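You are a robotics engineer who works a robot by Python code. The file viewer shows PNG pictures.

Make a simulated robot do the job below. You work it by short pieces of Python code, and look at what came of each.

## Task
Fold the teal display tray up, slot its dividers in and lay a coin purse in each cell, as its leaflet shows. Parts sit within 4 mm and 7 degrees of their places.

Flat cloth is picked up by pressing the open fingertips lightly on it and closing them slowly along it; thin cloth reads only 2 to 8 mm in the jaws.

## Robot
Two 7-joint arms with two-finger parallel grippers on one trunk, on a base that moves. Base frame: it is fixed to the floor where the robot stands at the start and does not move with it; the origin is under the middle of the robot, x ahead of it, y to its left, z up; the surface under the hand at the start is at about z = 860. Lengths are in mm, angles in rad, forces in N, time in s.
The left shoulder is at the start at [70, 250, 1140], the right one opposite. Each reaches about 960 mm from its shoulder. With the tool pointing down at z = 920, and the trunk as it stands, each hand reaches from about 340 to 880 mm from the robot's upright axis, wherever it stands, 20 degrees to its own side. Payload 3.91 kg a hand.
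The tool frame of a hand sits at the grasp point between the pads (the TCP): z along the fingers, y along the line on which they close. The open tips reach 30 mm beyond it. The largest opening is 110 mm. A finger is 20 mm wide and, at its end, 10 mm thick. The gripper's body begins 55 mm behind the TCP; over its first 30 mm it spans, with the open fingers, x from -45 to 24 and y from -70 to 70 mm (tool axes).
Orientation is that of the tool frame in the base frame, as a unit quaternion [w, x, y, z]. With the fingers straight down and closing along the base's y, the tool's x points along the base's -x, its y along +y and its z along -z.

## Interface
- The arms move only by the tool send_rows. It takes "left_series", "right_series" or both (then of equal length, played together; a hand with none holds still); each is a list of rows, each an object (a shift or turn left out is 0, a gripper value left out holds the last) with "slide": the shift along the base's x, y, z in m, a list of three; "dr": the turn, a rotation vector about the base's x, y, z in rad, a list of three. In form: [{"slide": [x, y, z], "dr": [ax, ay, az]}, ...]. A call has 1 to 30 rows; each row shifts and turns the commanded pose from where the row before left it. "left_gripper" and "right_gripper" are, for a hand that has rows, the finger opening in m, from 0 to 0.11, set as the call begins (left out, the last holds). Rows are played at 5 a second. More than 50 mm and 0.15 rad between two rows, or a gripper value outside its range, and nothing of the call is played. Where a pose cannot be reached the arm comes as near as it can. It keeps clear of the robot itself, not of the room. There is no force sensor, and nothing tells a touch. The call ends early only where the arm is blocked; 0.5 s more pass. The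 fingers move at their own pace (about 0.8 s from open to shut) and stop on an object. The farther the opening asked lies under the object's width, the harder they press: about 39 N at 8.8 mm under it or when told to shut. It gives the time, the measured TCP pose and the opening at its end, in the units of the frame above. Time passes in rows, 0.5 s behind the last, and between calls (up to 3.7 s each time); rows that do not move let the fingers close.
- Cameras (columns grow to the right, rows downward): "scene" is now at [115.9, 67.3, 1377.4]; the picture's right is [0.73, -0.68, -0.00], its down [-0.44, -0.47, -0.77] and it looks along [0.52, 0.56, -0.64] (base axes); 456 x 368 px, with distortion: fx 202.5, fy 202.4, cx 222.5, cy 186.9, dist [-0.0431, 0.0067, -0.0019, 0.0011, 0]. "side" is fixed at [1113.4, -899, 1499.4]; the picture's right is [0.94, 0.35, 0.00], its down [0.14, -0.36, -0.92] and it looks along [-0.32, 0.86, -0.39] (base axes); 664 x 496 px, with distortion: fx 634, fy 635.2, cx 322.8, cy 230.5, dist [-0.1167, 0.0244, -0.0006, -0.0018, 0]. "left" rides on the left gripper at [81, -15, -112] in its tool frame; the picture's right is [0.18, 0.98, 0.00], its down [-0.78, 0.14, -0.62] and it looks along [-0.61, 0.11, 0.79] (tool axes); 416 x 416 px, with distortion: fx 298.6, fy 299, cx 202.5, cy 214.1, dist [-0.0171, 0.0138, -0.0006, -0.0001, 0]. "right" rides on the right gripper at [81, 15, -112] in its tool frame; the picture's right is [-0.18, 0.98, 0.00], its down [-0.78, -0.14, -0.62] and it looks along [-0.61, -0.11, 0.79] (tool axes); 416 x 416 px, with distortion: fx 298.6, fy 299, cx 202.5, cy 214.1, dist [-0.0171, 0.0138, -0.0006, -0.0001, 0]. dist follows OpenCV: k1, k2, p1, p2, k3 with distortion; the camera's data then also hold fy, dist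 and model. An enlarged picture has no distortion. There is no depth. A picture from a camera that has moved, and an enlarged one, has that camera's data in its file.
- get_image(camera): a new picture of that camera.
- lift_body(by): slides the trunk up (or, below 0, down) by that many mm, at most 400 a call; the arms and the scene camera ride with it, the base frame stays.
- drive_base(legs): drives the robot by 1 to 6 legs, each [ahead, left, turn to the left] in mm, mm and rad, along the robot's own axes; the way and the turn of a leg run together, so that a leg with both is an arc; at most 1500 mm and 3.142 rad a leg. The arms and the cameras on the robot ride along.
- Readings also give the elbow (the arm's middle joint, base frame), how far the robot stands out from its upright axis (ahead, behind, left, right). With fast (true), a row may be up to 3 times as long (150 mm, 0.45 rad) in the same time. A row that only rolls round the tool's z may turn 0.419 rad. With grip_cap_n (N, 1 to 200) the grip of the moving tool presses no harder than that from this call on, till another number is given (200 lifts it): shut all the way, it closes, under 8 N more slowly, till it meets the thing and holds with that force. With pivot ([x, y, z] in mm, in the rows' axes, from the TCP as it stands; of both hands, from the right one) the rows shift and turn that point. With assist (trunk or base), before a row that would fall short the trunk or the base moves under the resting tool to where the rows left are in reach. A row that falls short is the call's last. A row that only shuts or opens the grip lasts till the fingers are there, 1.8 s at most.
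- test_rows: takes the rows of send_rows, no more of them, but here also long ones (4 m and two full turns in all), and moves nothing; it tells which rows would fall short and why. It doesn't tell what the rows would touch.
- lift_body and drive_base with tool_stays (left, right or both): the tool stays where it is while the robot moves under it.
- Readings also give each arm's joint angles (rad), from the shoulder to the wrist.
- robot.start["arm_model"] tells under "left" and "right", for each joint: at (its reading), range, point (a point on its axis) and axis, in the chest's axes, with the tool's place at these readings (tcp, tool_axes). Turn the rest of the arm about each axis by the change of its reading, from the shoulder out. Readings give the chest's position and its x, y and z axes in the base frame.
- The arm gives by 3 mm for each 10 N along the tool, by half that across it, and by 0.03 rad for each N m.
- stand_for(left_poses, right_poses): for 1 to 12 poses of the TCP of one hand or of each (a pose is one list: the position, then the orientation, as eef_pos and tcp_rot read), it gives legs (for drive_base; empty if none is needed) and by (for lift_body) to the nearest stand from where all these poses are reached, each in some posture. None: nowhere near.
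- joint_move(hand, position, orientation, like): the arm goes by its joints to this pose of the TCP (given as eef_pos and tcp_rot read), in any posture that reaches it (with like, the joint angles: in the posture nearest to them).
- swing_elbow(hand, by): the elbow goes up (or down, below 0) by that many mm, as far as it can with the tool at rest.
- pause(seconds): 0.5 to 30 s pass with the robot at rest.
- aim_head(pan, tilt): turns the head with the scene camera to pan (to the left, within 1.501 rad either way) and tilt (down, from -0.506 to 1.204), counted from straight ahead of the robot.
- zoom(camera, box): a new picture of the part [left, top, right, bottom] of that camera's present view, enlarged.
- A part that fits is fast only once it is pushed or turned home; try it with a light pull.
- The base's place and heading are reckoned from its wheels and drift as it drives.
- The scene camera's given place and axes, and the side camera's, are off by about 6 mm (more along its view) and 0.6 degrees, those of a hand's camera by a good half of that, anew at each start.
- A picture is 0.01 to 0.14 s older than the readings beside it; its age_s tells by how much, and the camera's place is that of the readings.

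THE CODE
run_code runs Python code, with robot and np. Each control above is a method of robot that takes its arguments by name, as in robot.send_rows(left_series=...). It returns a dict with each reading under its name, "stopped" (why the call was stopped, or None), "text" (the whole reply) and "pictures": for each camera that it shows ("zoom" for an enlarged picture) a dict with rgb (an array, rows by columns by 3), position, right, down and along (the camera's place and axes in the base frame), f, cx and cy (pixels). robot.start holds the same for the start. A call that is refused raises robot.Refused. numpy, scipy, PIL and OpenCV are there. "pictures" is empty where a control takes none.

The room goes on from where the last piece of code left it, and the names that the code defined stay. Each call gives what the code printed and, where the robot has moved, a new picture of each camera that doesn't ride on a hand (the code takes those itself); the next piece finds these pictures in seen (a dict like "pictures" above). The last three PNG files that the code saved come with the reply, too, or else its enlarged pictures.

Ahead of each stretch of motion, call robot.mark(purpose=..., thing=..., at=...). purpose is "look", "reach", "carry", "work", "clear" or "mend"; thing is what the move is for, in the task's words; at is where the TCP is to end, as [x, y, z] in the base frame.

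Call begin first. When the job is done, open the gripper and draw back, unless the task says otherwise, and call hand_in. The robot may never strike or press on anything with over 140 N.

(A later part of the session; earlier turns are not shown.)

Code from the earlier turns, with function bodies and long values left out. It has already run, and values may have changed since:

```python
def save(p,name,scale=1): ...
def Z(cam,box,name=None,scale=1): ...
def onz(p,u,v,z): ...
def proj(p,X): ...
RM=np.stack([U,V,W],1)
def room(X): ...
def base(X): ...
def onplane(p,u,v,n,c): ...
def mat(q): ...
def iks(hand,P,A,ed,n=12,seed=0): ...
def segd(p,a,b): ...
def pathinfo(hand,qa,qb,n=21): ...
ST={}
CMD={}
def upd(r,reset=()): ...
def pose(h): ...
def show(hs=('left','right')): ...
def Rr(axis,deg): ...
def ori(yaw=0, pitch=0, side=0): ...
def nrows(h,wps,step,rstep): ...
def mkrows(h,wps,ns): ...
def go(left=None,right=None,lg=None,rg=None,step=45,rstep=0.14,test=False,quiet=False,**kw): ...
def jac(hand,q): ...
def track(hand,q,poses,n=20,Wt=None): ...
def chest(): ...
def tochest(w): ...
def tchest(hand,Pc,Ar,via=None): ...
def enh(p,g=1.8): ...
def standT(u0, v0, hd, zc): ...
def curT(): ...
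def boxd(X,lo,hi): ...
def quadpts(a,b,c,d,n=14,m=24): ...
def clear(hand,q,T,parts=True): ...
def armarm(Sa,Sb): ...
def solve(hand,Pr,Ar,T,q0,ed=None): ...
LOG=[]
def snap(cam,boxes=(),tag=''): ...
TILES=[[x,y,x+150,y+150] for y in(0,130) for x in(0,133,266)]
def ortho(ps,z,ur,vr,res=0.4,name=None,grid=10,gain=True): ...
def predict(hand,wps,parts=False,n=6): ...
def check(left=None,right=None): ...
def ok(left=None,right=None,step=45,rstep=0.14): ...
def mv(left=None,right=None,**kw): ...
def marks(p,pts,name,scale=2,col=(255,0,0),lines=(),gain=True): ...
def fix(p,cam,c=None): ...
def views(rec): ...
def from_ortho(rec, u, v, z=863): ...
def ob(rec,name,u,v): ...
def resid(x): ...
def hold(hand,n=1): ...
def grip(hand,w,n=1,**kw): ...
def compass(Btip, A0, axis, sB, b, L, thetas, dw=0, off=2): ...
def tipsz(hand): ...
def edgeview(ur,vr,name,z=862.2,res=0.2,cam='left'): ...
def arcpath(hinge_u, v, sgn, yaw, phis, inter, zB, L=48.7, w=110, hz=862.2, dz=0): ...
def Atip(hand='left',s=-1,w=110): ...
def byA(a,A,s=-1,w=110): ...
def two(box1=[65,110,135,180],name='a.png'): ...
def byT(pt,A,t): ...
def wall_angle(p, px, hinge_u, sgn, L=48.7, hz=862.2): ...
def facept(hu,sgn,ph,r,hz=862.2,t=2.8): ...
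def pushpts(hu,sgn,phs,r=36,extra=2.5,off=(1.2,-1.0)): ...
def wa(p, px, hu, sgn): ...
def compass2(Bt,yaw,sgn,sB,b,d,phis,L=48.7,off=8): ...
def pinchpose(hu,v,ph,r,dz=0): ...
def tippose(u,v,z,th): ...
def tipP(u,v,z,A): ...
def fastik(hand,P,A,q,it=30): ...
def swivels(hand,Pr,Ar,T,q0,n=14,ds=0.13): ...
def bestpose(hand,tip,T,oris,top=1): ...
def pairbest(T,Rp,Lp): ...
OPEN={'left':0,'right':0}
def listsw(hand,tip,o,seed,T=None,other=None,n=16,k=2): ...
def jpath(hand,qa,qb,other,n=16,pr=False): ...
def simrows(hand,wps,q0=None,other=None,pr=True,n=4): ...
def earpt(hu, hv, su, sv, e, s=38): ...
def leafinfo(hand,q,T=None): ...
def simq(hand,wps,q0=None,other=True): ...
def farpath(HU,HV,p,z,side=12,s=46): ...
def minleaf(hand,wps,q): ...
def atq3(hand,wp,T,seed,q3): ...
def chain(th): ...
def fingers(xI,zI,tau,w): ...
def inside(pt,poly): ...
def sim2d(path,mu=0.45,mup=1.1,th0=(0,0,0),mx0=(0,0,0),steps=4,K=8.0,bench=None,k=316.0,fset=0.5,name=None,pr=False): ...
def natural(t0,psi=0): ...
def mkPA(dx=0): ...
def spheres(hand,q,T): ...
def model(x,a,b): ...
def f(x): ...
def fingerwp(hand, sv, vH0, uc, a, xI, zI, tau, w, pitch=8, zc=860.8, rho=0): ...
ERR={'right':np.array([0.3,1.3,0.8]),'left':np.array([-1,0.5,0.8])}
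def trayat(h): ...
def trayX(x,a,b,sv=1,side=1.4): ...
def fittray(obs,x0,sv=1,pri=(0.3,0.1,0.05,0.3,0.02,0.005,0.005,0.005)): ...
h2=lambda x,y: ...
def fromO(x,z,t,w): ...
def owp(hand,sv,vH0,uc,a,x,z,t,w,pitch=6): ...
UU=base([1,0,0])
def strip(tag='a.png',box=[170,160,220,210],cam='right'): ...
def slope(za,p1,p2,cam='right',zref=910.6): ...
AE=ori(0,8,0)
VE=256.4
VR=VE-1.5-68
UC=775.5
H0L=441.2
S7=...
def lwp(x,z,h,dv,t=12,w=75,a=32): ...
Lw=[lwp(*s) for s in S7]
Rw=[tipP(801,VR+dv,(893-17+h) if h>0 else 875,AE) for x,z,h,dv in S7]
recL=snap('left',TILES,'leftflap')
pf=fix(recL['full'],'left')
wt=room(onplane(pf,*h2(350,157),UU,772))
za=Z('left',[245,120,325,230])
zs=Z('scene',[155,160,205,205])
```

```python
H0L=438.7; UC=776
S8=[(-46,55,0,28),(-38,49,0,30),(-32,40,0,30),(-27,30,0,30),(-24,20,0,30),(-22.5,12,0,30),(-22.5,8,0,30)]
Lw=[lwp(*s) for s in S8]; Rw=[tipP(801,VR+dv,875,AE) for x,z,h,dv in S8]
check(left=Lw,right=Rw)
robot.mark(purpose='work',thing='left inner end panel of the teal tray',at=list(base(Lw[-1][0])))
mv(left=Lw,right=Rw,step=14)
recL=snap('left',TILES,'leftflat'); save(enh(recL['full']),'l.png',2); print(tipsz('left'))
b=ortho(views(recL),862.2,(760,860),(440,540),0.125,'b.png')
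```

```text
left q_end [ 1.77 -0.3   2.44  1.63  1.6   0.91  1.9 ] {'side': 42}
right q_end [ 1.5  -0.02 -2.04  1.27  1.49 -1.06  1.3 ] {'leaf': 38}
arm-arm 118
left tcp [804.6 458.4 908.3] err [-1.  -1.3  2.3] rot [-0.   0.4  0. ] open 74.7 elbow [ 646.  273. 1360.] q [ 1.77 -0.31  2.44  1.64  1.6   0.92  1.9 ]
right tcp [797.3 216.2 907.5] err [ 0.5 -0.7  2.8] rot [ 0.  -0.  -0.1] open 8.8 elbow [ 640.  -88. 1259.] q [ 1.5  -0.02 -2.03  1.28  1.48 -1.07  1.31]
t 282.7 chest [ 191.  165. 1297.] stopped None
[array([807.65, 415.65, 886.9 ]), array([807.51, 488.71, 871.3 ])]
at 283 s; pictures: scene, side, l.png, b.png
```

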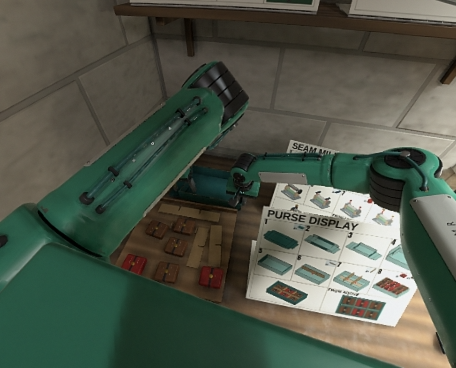

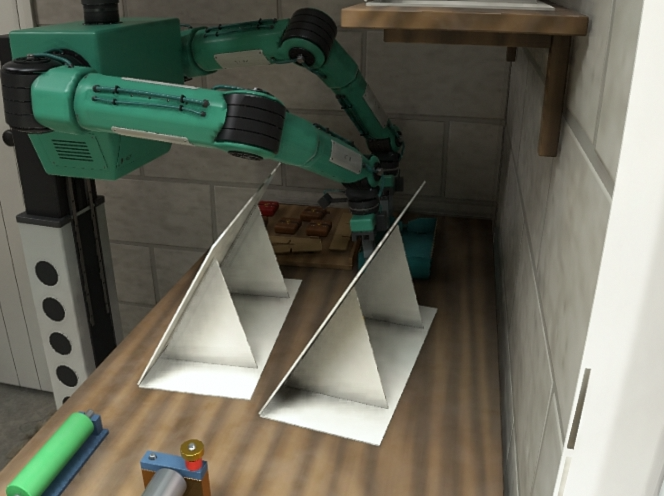

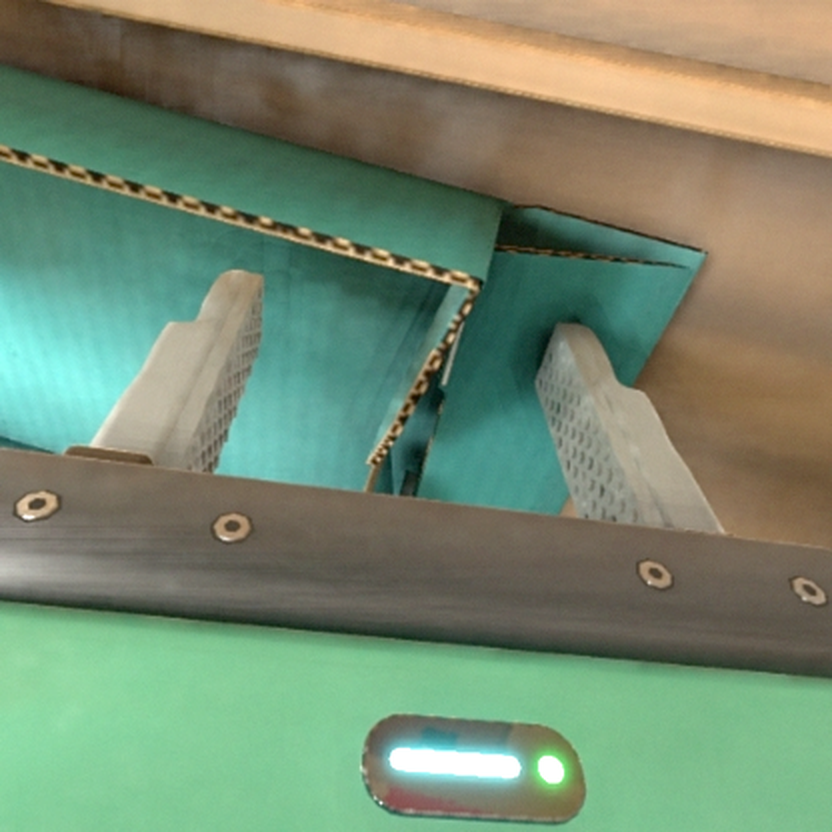

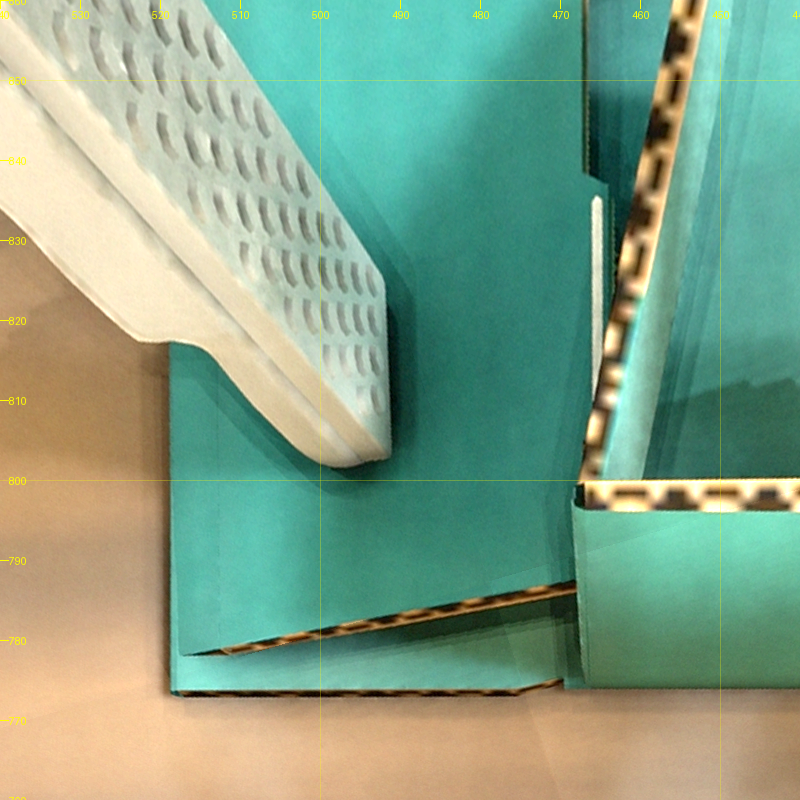

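```python
import inspect
print(ST.keys()); show()
```

```text
dict_keys(['stopped', 'time_s', 'left_eef_pos', 'left_tcp_rot', 'left_opening', 'left_joint angles', 'left_elbow', 'right_eef_pos', 'right_tcp_rot', 'right_opening', 'right_joint angles', 'right_elbow', 'trunk travel left (down, up)', 'robot x, y, heading', 'stands out', 'chest position', 'chest axes', 'head pan, tilt', 'arm_model', "left joints allow a turn about the tool's z of", "right joints allow a turn about the tool's z of", 'left hand out of reach, approached as far as the arm can', 'cut short'])
left tcp [804.6 458.4 908.3] err [-1.  -1.3  2.3] rot [-0.   0.4  0. ] open 74.7 elbow [ 646.  273. 1360.] q [ 1.77 -0.31  2.44  1.64  1.6   0.92  1.9 ]
right tcp [797.3 216.2 907.5] err [ 0.5 -0.7  2.8] rot [ 0.  -0.  -0.1] open 8.8 elbow [ 640.  -88. 1259.] q [ 1.5  -0.02 -2.03  1.28  1.48 -1.07  1.31]
t 282.7 chest [ 191.  165. 1297.] stopped None
at 283 s; pictures: none, as the robot has not moved
```

```python
pl=robot.get_image(camera='left')['pictures']['left']; pr=robot.get_image(camera='right')['pictures']['right']; ps=robot.get_image(camera='scene')['pictures']['scene']
save(enh(pl),'a.png',2); save(enh(pr),'b.png',2); save(enh(ps),'c.png',2)
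```

```text
at 283 s; pictures: a.png, b.png, c.png
```

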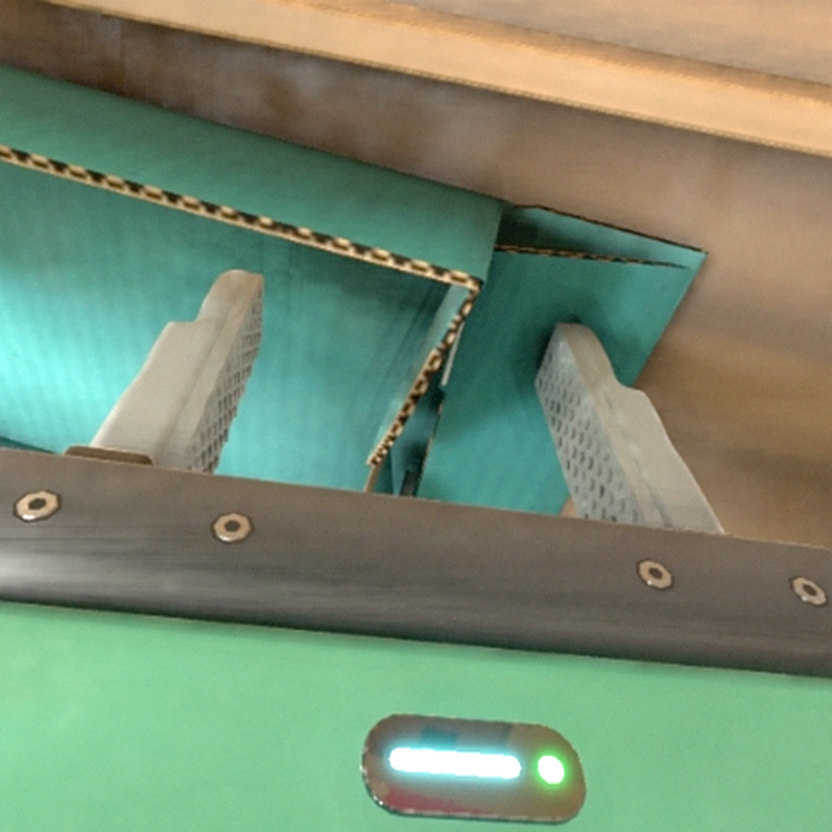

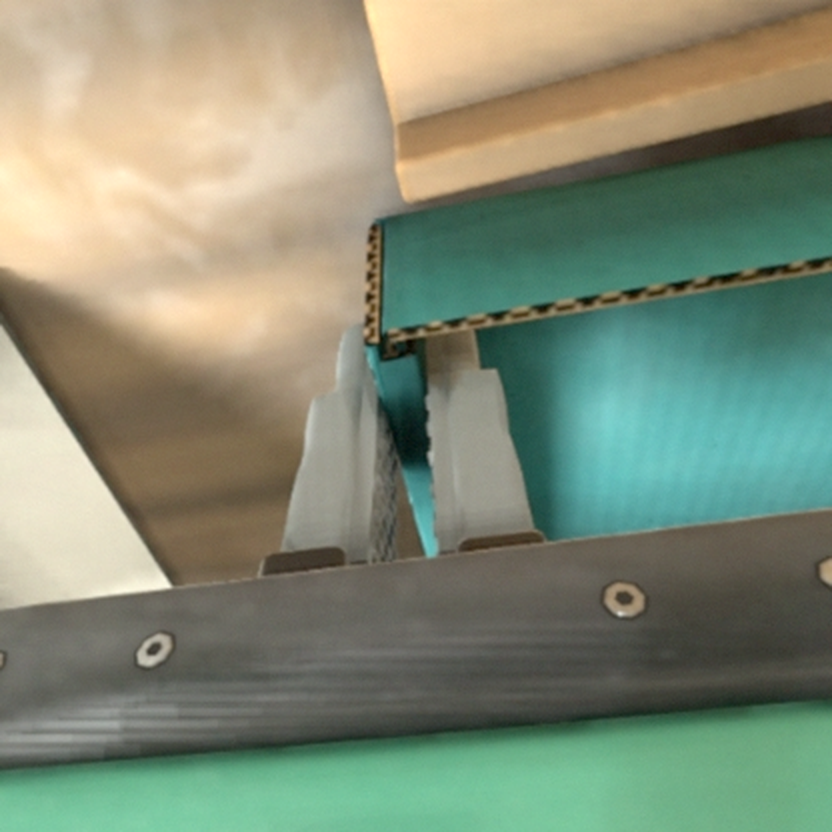

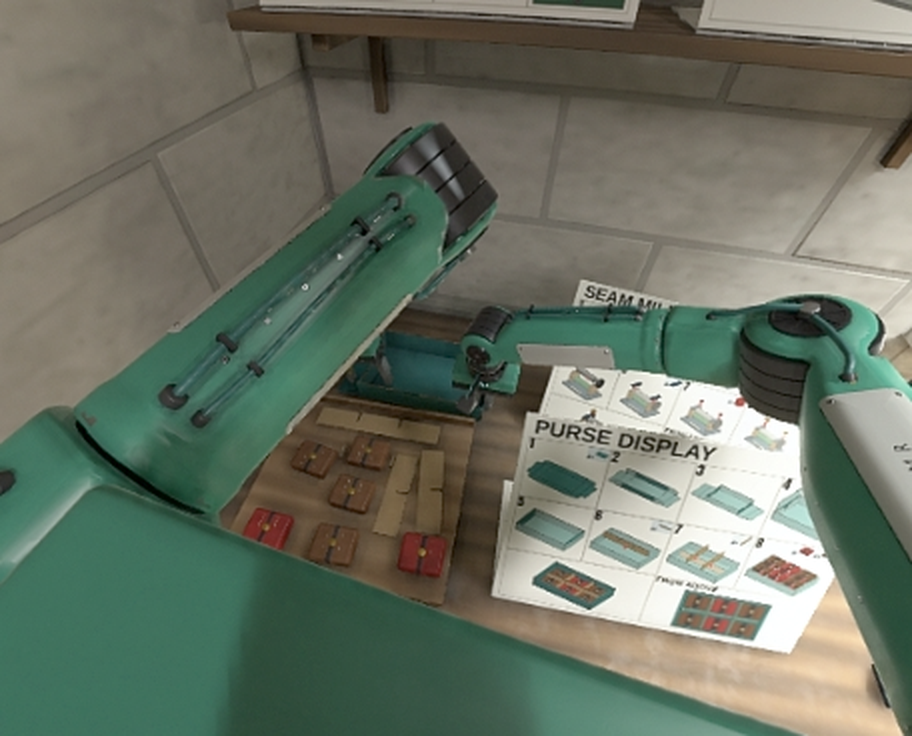

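```python
H0v=469.5
def L(x,z,t,w=75,dv=0,a=32): return owp('left',-1,H0v+dv,UC,a,x,z,t,w)
wps=[L(-27,16,12),L(-37,21,13),L(-47,20,14),L(-55,13,15),L(-55,4,15)]
OPEN['left']=75
simq('left',wps)
robot.mark(purpose='work',thing='left end panel of the display tray',at=list(base(wps[-1][0])))
r=robot.pause(seconds=1.0); upd(r)
mv(left=wps,step=12)
pl=robot.get_image(camera='left')['pictures']['left']; save(enh(pl),'a.png',2)
```

```text
[806. 465. 914.] [ 1.77 -0.3   2.43  1.63  1.59  0.93  1.9 ] el [ 647.  280. 1359.] L1 202(3) L2 301(35) {} aa 121
   [806. 476. 920.] [ 1.78 -0.27  2.42  1.63  1.58  0.96  1.89] el [ 650.  290. 1362.] L1 210(3) L2 312(35) {'side': 48} aa 132
   [806. 486. 919.] [ 1.77 -0.24  2.42  1.61  1.58  0.97  1.88] el [ 654.  302. 1361.] L1 215(3) L2 322(35) {'side': 34} aa 140
   [806. 495. 913.] [ 1.76 -0.21  2.42  1.59  1.58  0.99  1.86] el [ 658.  314. 1356.] L1 218(3) L2 331(35) {'side': 22} aa 145
   [806. 495. 904.] [ 1.74 -0.2   2.42  1.58  1.59  0.98  1.86] el [ 659.  316. 1349.] L1 214(3) L2 330(35) {'side': 22} aa 142
left tcp [802.7 495.  904.6] err [-2.9 -0.   1.1] rot [-0.1  0.   0. ] open 74.6 elbow [ 658.  318. 1356.] q [ 1.75 -0.2   2.43  1.6   1.59  0.97  1.84]
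t 285.1 chest [ 191.  166. 1300.] stopped None
at 285 s; pictures: scene, side, a.png
```

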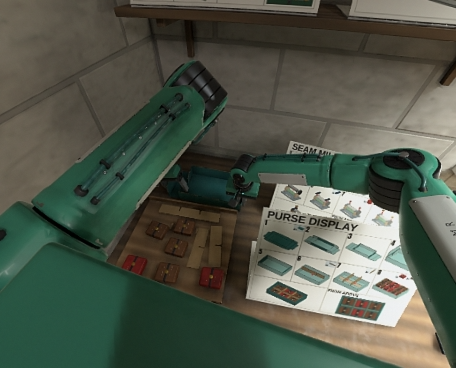

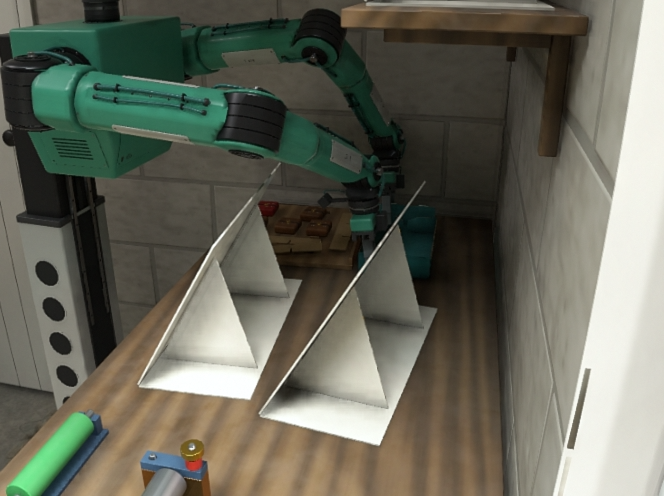

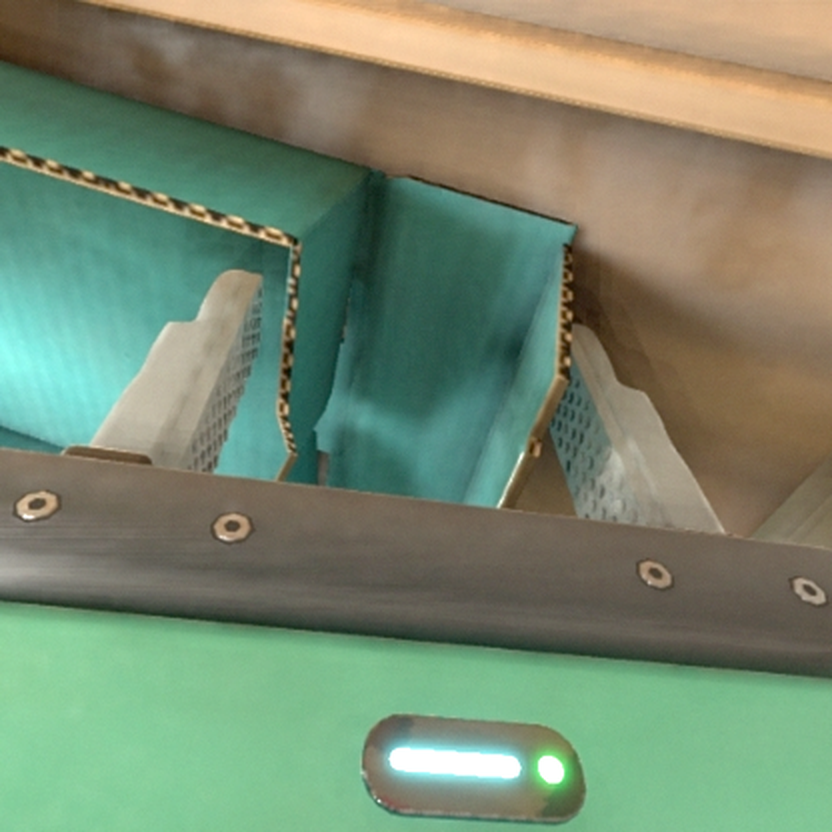

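```python
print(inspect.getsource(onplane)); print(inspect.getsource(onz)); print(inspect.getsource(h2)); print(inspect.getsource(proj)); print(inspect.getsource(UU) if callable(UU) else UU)
plf=fix(pl,'left')
def px(x,y): return ((x+0.5)/2-0.5,(y+0.5)/2-0.5)
for nm,(x,y) in dict(H0=(381,173),H1=(577,227),wallTop=(298,243),panelTop=(570,245),panelTop2=(566,378),tab=(538,445)).items():
    for u in (775.5,777,779):
        try:
            X=onplane(plf,*px(x,y),base([u,0,0]),base([1,0,0])-base([0,0,0]))
            print(nm,u,room(X).round(1))
        except Exception as e:
            print(nm,e); break
zz=Z('left',[160,70,320,270]); save(enh(zz),'b.png',2)
```

```text
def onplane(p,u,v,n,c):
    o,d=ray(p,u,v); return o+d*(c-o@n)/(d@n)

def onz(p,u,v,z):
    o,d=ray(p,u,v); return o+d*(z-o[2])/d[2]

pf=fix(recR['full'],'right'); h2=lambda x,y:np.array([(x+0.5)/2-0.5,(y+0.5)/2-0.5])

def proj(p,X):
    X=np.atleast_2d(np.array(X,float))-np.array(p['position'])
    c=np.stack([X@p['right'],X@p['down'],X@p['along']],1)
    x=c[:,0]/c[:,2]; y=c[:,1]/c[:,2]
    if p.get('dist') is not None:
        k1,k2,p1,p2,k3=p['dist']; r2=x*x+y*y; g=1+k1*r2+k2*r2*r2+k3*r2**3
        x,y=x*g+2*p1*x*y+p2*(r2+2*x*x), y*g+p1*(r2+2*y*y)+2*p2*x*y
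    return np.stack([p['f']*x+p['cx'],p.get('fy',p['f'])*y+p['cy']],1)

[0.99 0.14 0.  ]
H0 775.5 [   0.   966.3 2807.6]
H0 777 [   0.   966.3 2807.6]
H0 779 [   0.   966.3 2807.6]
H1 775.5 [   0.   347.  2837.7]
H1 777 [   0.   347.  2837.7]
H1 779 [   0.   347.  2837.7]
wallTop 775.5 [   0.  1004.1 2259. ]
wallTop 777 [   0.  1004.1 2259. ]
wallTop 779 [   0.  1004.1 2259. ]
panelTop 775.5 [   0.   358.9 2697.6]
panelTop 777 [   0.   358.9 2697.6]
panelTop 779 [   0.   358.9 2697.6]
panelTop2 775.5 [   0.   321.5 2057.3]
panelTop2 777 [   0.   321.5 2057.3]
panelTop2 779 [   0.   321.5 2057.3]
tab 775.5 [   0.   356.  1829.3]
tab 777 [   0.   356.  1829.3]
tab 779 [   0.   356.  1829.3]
at 285 s; pictures: b.png
```

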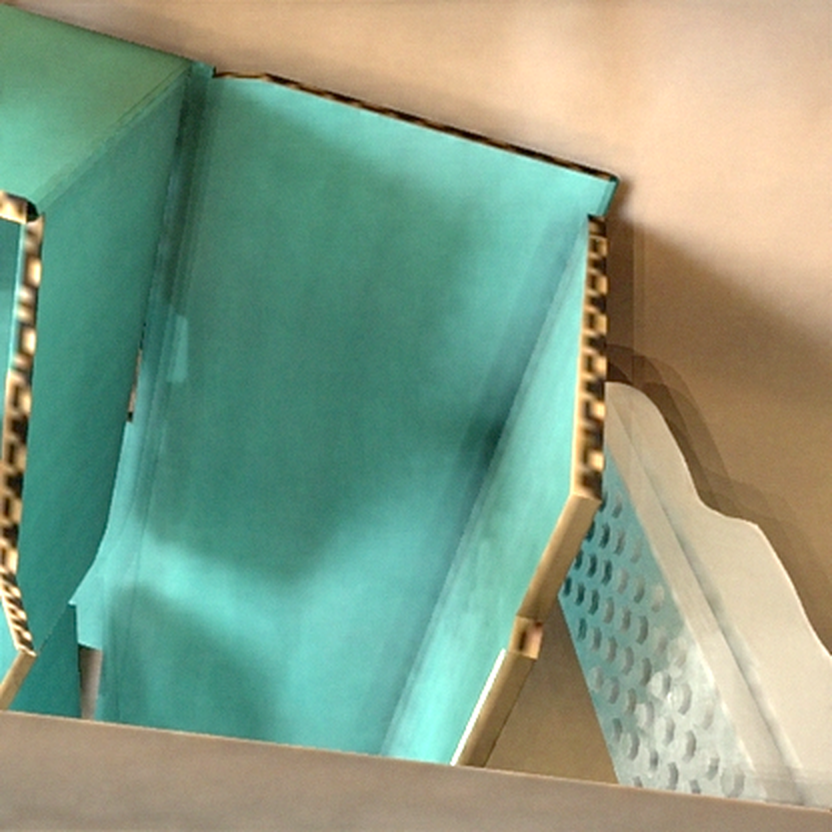

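```python
def onu(p,x,y,u): return room(onplane(p,x,y,UU,u)) 
print(UU@base([775.5,0,0]))
for nm,(x,y,us) in dict(H0=(381,173,(775.5,)),H1=(577,227,(775.5,)),wallTop=(298,243,(773,775)),panelBot=(570,245,(780,782)),panelTop2=(566,378,(780,782)),tab=(538,445,(800,805))).items():
    for u in us: print(nm,u,onu(plf,*h2(x,y),u).round(1))
P,A=pose('left'); print('O tip',room(P+A@np.array([0,37.5,30])).round(1),room(P+A@np.array([0,-37.5,30])).round(1))
```

```text
775.5
H0 775.5 [775.5 470.  859.5]
H1 775.5 [775.5 520.5 857.1]
wallTop 773 [773.  468.6 908.7]
wallTop 775 [775.  467.2 905.2]
panelBot 780 [780.  520.5 857.9]
panelBot 782 [782.  520.9 853.2]
panelTop2 780 [780.  523.8 914.2]
panelTop2 782 [782.  524.3 911.2]
tab 800 [800.  524.9 911.2]
tab 805 [805.  526.  905.5]
O tip [805.8 523.4 866. ] [805.9 451.  885.5]
at 285 s; pictures: none, as the robot has not moved
```

```python
H0v=470.2
Pr,Ar=CMD['right']; PR0=room(Pr); AR0=RM.T@Ar; print(PR0, np.abs(AR0-ori(0,8,0)).max())
seq=[(-49.5,2,15,0),(-45.3,2.3,15,0),(-43,9.5,15,1),(-37.3,20,15,4),(-29.3,29,16,10),(-19,36,17,18),(-8.5,40,18,27),(1,41,18,35)]
wl=[L(x,z,t,75,dv) for x,z,t,dv in seq]; wr=[(PR0+[0,dv,0],AR0) for *_,dv in seq]
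q=simq('left',wl); simq('right',wr[-3:])
simq('left',[L(0,40,10,58,35),L(-1,21,0,54,35),L(-1,5.5,0,44,35)],q)
```

```text
[796.82 216.9  904.71] 1.1102230246251565e-16
   [806. 490. 902.] [ 1.74 -0.21  2.44  1.58  1.59  0.96  1.86] el [ 659.  315. 1351.] L1 215(3) L2 326(35) {'side': 27} aa 139
   [806. 486. 902.] [ 1.74 -0.21  2.44  1.58  1.59  0.96  1.86] el [ 658.  312. 1351.] L1 214(3) L2 321(35) {'side': 31} aa 136
   [806. 485. 909.] [ 1.76 -0.22  2.44  1.59  1.59  0.97  1.87] el [ 657.  310. 1357.] L1 216(3) L2 320(35) {'side': 32} aa 138
   [806. 482. 920.] [ 1.78 -0.23  2.43  1.61  1.58  0.97  1.87] el [ 654.  305. 1365.] L1 220(3) L2 318(35) {'side': 35} aa 141
   [806. 481. 929.] [ 1.79 -0.23  2.43  1.62  1.57  0.99  1.88] el [ 653.  306. 1372.] L1 227(3) L2 317(35) {'side': 33} aa 143
   [806. 479. 936.] [ 1.81 -0.23  2.43  1.63  1.56  1.01  1.88] el [ 652.  307. 1378.] L1 232(3) L2 316(35) {'side': 32} aa 140
   [806. 478. 941.] [ 1.82 -0.22  2.43  1.63  1.56  1.03  1.88] el [ 652.  310. 1381.] L1 236(3) L2 315(35) {'side': 29} aa 138
   [806. 477. 942.] [ 1.82 -0.22  2.44  1.63  1.56  1.03  1.88] el [ 652.  308. 1382.] L1 236(3) L2 314(35) {'side': 31} aa 136
   [797. 235. 905.] [ 1.48 -0.06 -2.03  1.22  1.49 -1.07  1.29] el [ 638.  -71. 1254.] L1 37(6) L2 64(11) {} aa 134
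   [797. 244. 905.] [ 1.47 -0.09 -2.02  1.19  1.5  -1.08  1.29] el [ 637.  -63. 1252.] L1 37(6) L2 73(11) {} aa 127
   [797. 252. 905.] [ 1.47 -0.1  -2.02  1.17  1.5  -1.08  1.29] el [ 636.  -55. 1250.] L1 36(6) L2 80(11) {} aa 121
   [806. 481. 935.] [ 1.8  -0.3   2.4   1.65  1.56  0.93  1.91] el [ 645.  281. 1373.] L1 214(3) L2 318(35) {} aa 135
   [806. 478. 912.] [ 1.74 -0.39  2.37  1.64  1.56  0.79  1.98] el [ 636.  246. 1348.] L1 175(4) L2 300(6) {} aa 95
   [806. 483. 896.] [ 1.71 -0.37  2.38  1.62  1.57  0.77  1.97] el [ 640.  254. 1337.] L1 169(3) L2 298(6) {} aa 92
at 285 s; pictures: none, as the robot has not moved
```

```python
seq=[(-49.5,2,15,0),(-45.3,2.3,15,0),(-43,9.5,15,1),(-37.3,20,15,4),(-29.3,29,16,11),(-19,36,17,21),(-8.5,40,18,32),(1,41,18,42)]
wl=[L(x,z,t,75,dv) for x,z,t,dv in seq]; wr=[(PR0+[0,dv,0],AR0) for *_,dv in seq]
robot.mark(purpose='work',thing='left end wall of the display tray',at=list(base(wl[-1][0])))
mv(left=wl[:5],right=wr[:5],step=7)
pl=robot.get_image(camera='left')['pictures']['left']; save(enh(pl),'a.png',2)
```

```text
left tcp [804.2 482.4 930.5] err [-1.5  0.7  1.5] rot [ 0.2  0.3 -0. ] open 74.9 elbow [ 651.  302. 1373.] q [ 1.8  -0.24  2.43  1.64  1.57  1.    1.86]
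right tcp [796.9 228.5 907. ] err [0.1 0.6 2.3] rot [-0.2  0.1 -0.2] open 8.8 elbow [ 637.  -81. 1259.] q [ 1.49 -0.04 -2.03  1.25  1.48 -1.08  1.31]
t 287.1 chest [ 191.  166. 1300.] stopped None
at 287 s; pictures: scene, side, a.png
```

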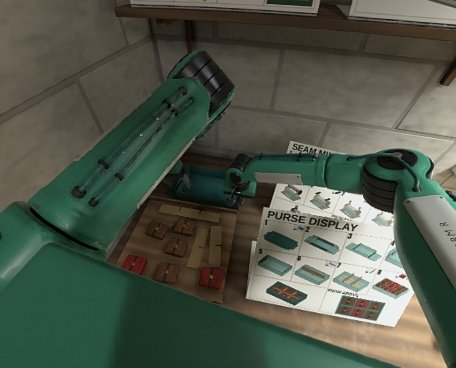

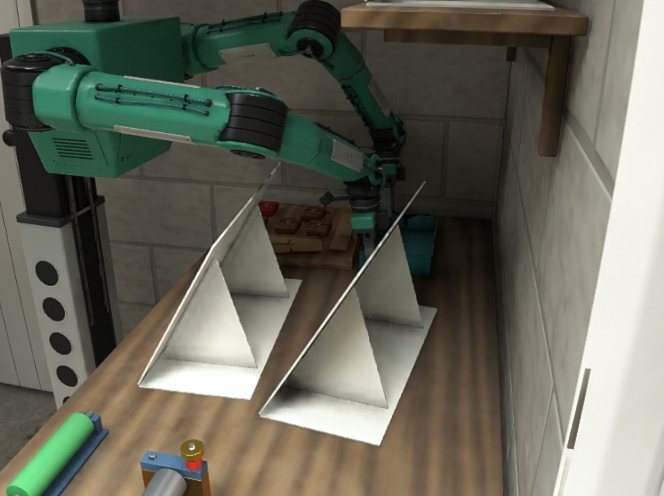

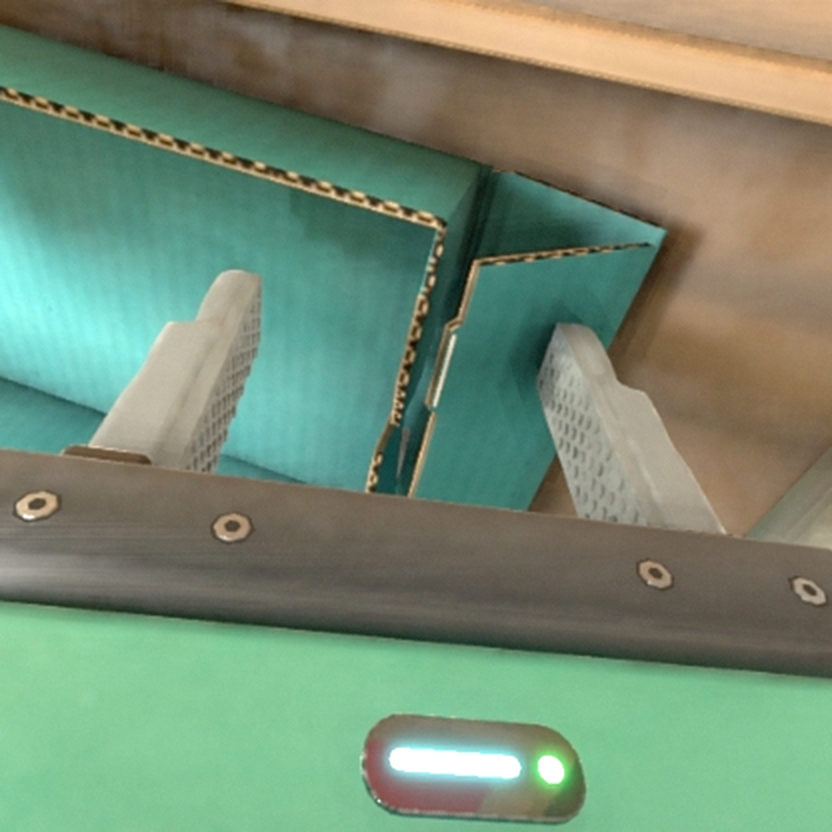

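```python
plf2=fix(pl,'left')
zz=Z('left',[205,60,355,210]); save(enh(zz),'b.png',2)
for nm,(x,y,us) in dict(H0=(492,168,(772,774,775.5)),H1=(665,232,(770,772,774)),wallTop=(444,224,(771,773,775)),panelBot=(655,244,(777,779,781)),panelTop2=(475,262,(777,779,781))).items():
    for u in us: print(nm,u,onu(plf2,*h2(x,y),u).round(1))
P,A=pose('left'); print('O tip',room(P+A@np.array([0,37.5,30])).round(1),room(P+A@np.array([0,-37.5,30])).round(1))
print(len(LOG)); 
for i,r_ in enumerate(LOG): print(i,r_['cam'],r_['tag'],None if r_['pose'] is None else room(r_['pose'][0]).round())
```

```text
H0 772 [772.  479.3 866.3]
H0 774 [774.  478.8 860.3]
H0 775.5 [775.5 478.4 855.8]
H1 770 [770.  524.8 880.6]
H1 772 [772. 526. 875.]
H1 774 [774.  527.1 869.3]
wallTop 771 [771.  476.4 910.1]
wallTop 773 [773.  475.8 905.6]
wallTop 775 [775.  475.2 901.2]
panelBot 777 [777.  525.9 871.1]
panelBot 779 [779.  526.9 865.8]
panelBot 781 [781.  528.  860.5]
panelTop2 777 [777.  485.  910.4]
panelTop2 779 [779.  484.7 906.4]
panelTop2 781 [781.  484.4 902.4]
O tip [807.1 510.4 891.6] [807.2 438.2 912. ]
60
0 left flat [ 948.  477. 1064.]
1 right flat [ 683.   87. 1221.]
2 left flat [854. 434. 992.]
3 right flat [ 681.   12. 1221.]
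4 right flat [ 681.   12. 1221.]
5 scene flat None
6 left flat [856. 444. 900.]
7 left after1 [868. 444. 901.]
8 scene after1 None
9 right  [ 682.   11. 1221.]
10 left  [862. 440. 902.]
11 left  [889. 440. 891.]
12 left  [889. 439. 891.]
13 scene  None
14 right  [ 680.   11. 1221.]
15 left  [920. 437. 911.]
16 right  [ 682.   11. 1221.]
17 left  [955. 425. 917.]
18 scene  None
19 scene  None
20 scene  None
21 scene  None
22 scene  None
23 left  [922. 426. 892.]
24 scene farpinch None
25 scene walls None
26 left walls [940. 428. 928.]
27 left leftend [962. 541. 902.]
28 right slid [828. 281. 894.]
29 scene slid None
30 right nearpinch [751. 292. 944.]
31 left leftend [967. 538. 901.]
32 left ear50 [915. 528. 904.]
33 left ear165 [916. 447. 904.]
34 left nearear [779. 524. 953.]
35 left nearear [812. 448. 903.]
36 left nearpinchL [779. 462. 948.]
37 right nearearR [762. 211. 949.]
38 right nearearR [807. 293. 901.]
39 right farearR [953. 208. 940.]
40 right farearR [952. 208. 941.]
41 right farearR [907. 292. 904.]
42 right flapedge [804. 183. 900.]
43 right flapedge [788. 123. 952.]
44 right flapup [798. 149. 941.]
45 right flapup [794. 194. 956.]
46 right flapflat [801. 221. 901.]
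47 right straddle [805. 230. 904.]
48 right endup [803. 283. 943.]
49 right over [804. 259. 939.]
50 right over [805. 259. 938.]
51 right over [804. 277. 908.]
52 right squeeze [805. 257. 899.]
53 right squeeze [804. 257. 899.]
54 right released [804. 256. 897.]
55 right pressed [819. 264. 938.]
56 right rightend [819. 263. 948.]
57 left leftflap [805. 519. 917.]
58 left leftflap [803. 485. 956.]
59 left leftflat [805. 458. 908.]
at 287 s; pictures: b.png
```

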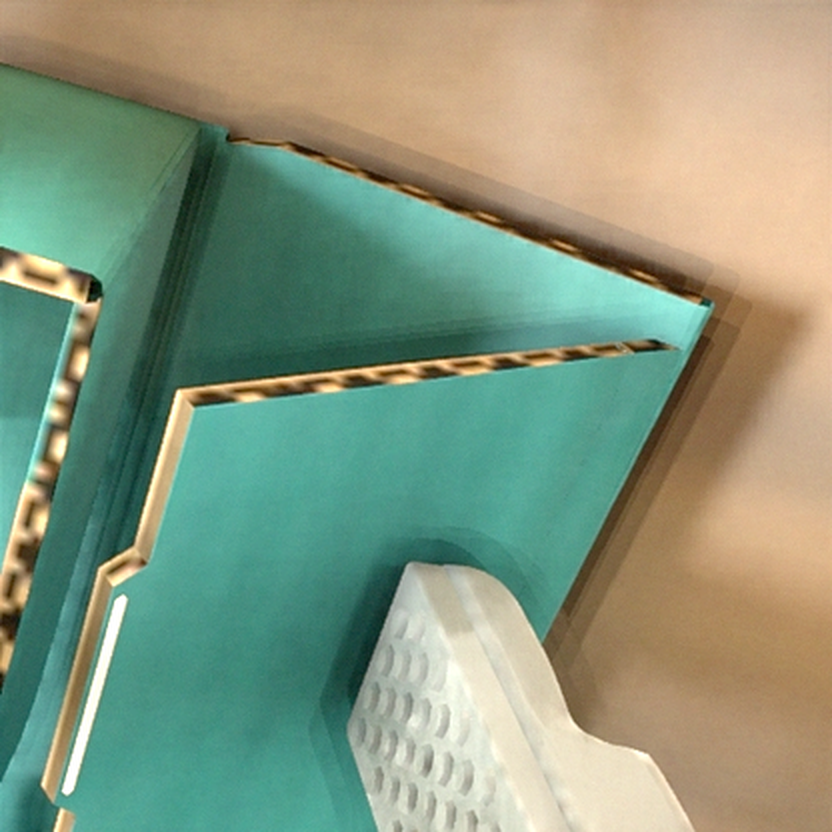

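```python
H0v=479.8
wl=[L(-41,26,16),L(-51,19,15),L(-56,10,15),L(-55.5,0.5,15)]
simq('left',wl)
robot.mark(purpose='mend',thing='left end wall of the display tray',at=list(base(wl[-1][0])))
mv(left=wl,step=12)
rec=snap('left',[[160,70,320,270]],'retry'); save(enh(rec['zooms'][0]),'b.png',2); save(enh(rec['full']),'a.png',2)
P,A=pose('left'); print('O tip',room(P+A@np.array([0,37.5,30])).round(1),room(P+A@np.array([0,-37.5,30])).round(1))
```

```text
[806. 492. 926.] [ 1.78 -0.21  2.42  1.61  1.57  1.    1.86] el [ 656.  314. 1368.] L1 228(3) L2 328(35) {'side': 22} aa 143
   [806. 501. 919.] [ 1.76 -0.2   2.41  1.59  1.57  0.99  1.86] el [ 658.  319. 1361.] L1 225(3) L2 337(35) {'side': 16} aa 143
   [806. 506. 910.] [ 1.74 -0.18  2.41  1.57  1.57  0.98  1.85] el [ 661.  324. 1354.] L1 223(3) L2 342(35) {'side': 11} aa 142
   [806. 506. 900.] [ 1.73 -0.18  2.42  1.56  1.58  0.97  1.85] el [ 662.  326. 1347.] L1 219(3) L2 341(35) {'side': 11} aa 138
left tcp [803.5 505.8 902.3] err [-2.2 -0.   2.3] rot [ 0.  -0.  -0.2] open 74.7 elbow [ 657.  320. 1347.] q [ 1.73 -0.2   2.4   1.59  1.61  1.    1.83]
t 288.3 chest [ 191.  166. 1300.] stopped None
O tip [806.7 534.3 863.8] [806.5 461.8 883.2]
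at 288 s; pictures: scene, side, b.png, a.png
```

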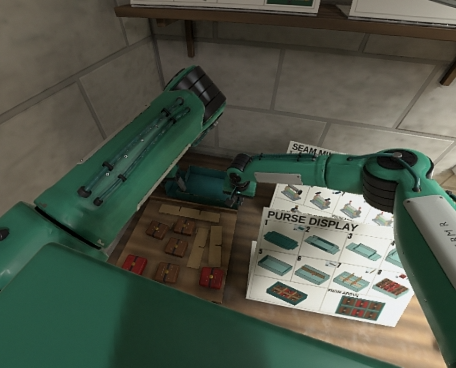

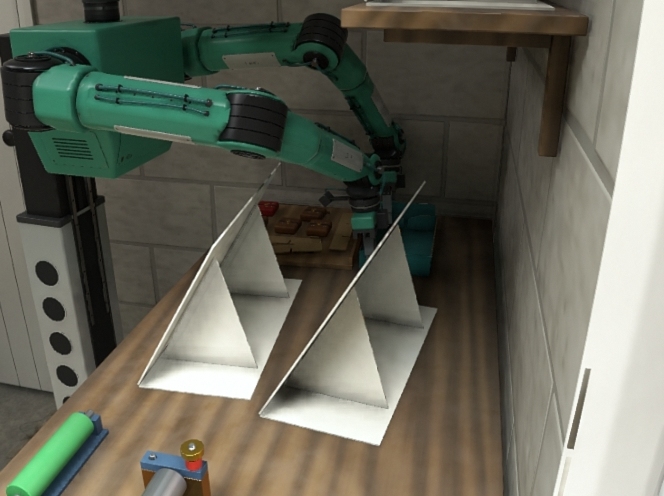

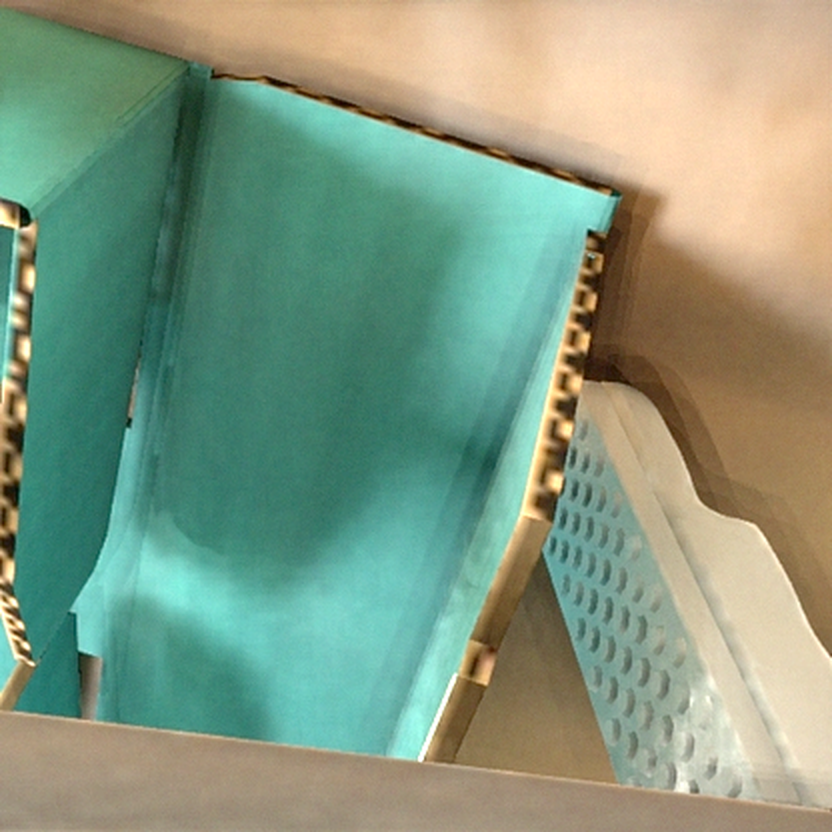

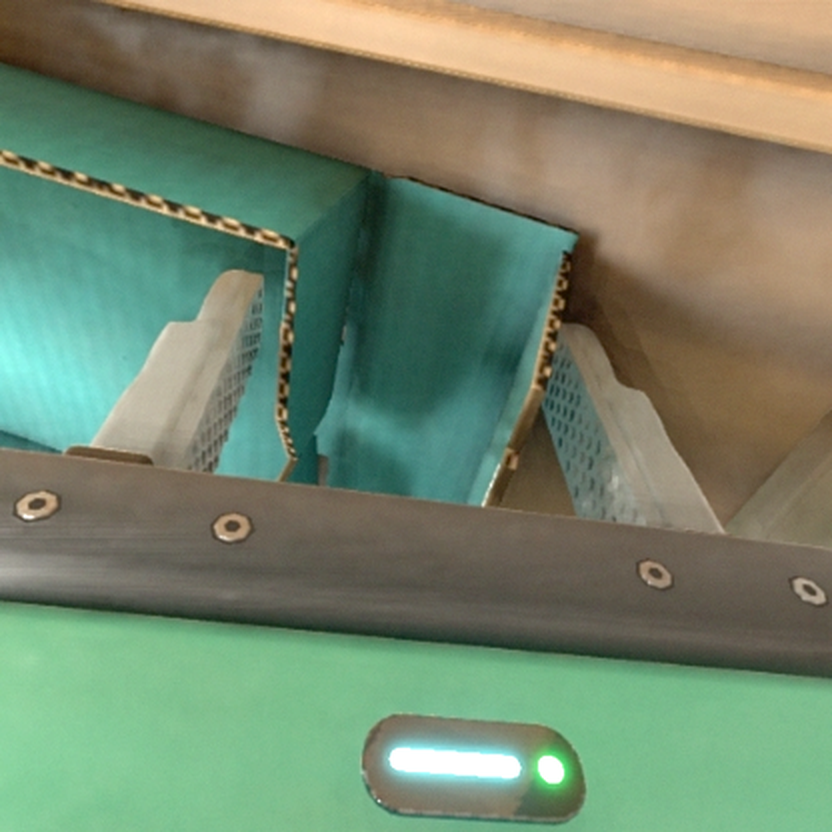

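```python
zf=fix(rec['zooms'][0],'left'); print(zf['rgb'].shape)
for nm,(x,y,us) in dict(H0=(212,70,(772,774,775.5)),edge=(268,77,(770,772,774)),H1=(621,196,(768,770,772,774)),panelBot=(606,232,(775,777,779,781)),panelTop2=(553,520,(777,779,781)),padtip=(580,382,(795,796.7,798))).items():
    for u in us: print(nm,u,onu(zf,*h2(x,y),u).round(1))
r47=LOG[47]; save(enh(r47['full']),'a.png',2)
P,A=r47['pose']; print('O tip',room(P+A@np.array([0,37.5,30])).round(1),room(P+A@np.array([0,-37.5,30])).round(1))
for i,z_ in enumerate(r47['zooms'][:1]): save(enh(z_),'b.png',2)
```

```text
(416, 416, 3)
H0 772 [772.  481.6 865.3]
H0 774 [774.  480.3 860.2]
H0 775.5 [775.5 479.4 856.4]
edge 770 [770.  488.7 867.8]
edge 772 [772.  487.6 862.6]
edge 774 [774.  486.6 857.5]
H1 768 [768.  529.2 877. ]
H1 770 [770.  529.6 872. ]
H1 772 [772.  530.1 867. ]
H1 774 [774.  530.6 862. ]
panelBot 775 [775.  529.7 870.2]
panelBot 777 [777.  530.2 865.6]
panelBot 779 [779.  530.6 861. ]
panelBot 781 [781.  531.  856.4]
panelTop2 777 [777.  529.6 921.7]
panelTop2 779 [779. 530. 919.]
panelTop2 781 [781.  530.4 916.2]
padtip 795 [795.  533.8 867.9]
padtip 796.7 [796.7 534.2 865. ]
padtip 798 [798.  534.4 862.7]
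O tip [808.5 273.8 885.3] [808.6 201.3 866. ]
at 288 s; pictures: a.png, b.png
```

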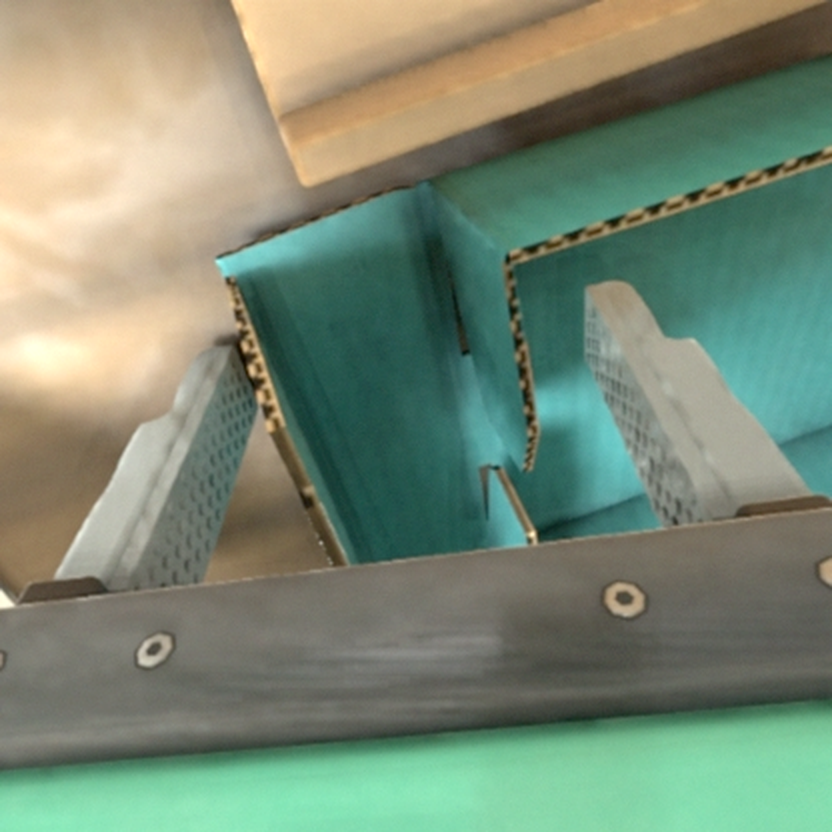

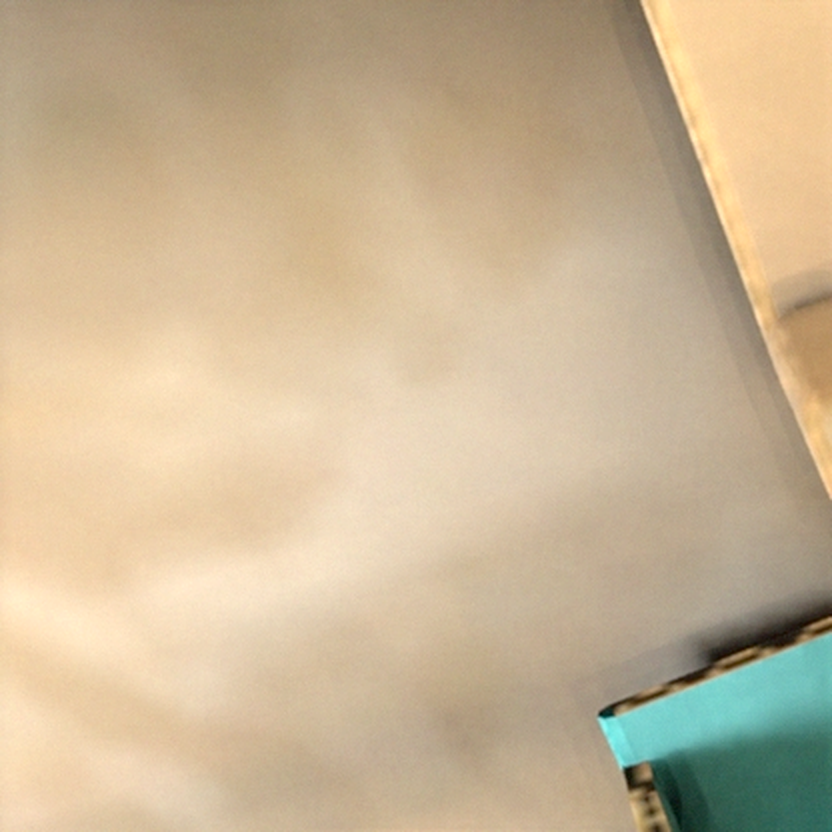

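```python
H0v=480.7
seq=[(-53,0.5,9),(-51,-0.6,5),(-45,-0.5,5),(-44,4,6),(-42.5,9.6,8),(-37,20.3,12)]
wl=[L(*s_) for s_ in seq]
simq('left',wl)
robot.mark(purpose='work',thing='left end wall of the display tray',at=list(base(wl[-1][0])))
mv(left=wl,step=6,rstep=0.07)
rec=snap('left',[[205,60,355,210]],'retry'); save(enh(rec['full']),'a.png',2)
P,A=pose('left'); print('O tip',room(P+A@np.array([0,37.5,30])).round(1),room(P+A@np.array([0,-37.5,30])).round(1))
```

```text
[806. 500. 897.] [ 1.71 -0.26  2.38  1.58  1.61  0.91  1.88] el [ 655.  295. 1338.] L1 192(3) L2 325(5) {'side': 33} aa 114
   [806. 496. 893.] [ 1.69 -0.31  2.37  1.59  1.61  0.86  1.91] el [ 649.  277. 1333.] L1 178(3) L2 313(5) {'side': 43} aa 99
   [806. 490. 893.] [ 1.7  -0.32  2.37  1.6   1.61  0.85  1.92] el [ 648.  273. 1334.] L1 176(3) L2 311(6) {'side': 49} aa 96
   [806. 490. 899.] [ 1.71 -0.31  2.37  1.6   1.61  0.87  1.91] el [ 648.  275. 1338.] L1 181(3) L2 314(5) {'side': 48} aa 100
   [806. 489. 905.] [ 1.72 -0.3   2.38  1.61  1.6   0.9   1.9 ] el [ 649.  281. 1344.] L1 190(3) L2 320(5) {'side': 45} aa 108
   [806. 486. 918.] [ 1.75 -0.27  2.39  1.61  1.6   0.96  1.89] el [ 651.  291. 1356.] L1 205(3) L2 323(35) {'side': 40} aa 123
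left tcp [804.1 488.9 919.5] err [-1.6  2.7  1.2] rot [ 0.7  0.1 -0. ] open 76.0 elbow [ 651.  287. 1360.] q [ 1.76 -0.28  2.38  1.64  1.6   0.96  1.87]
t 290.8 chest [ 190.  166. 1300.] stopped None
O tip [807.2 519.9 882.9] [807.2 446.3 897.5]
at 291 s; pictures: scene, side, a.png
```

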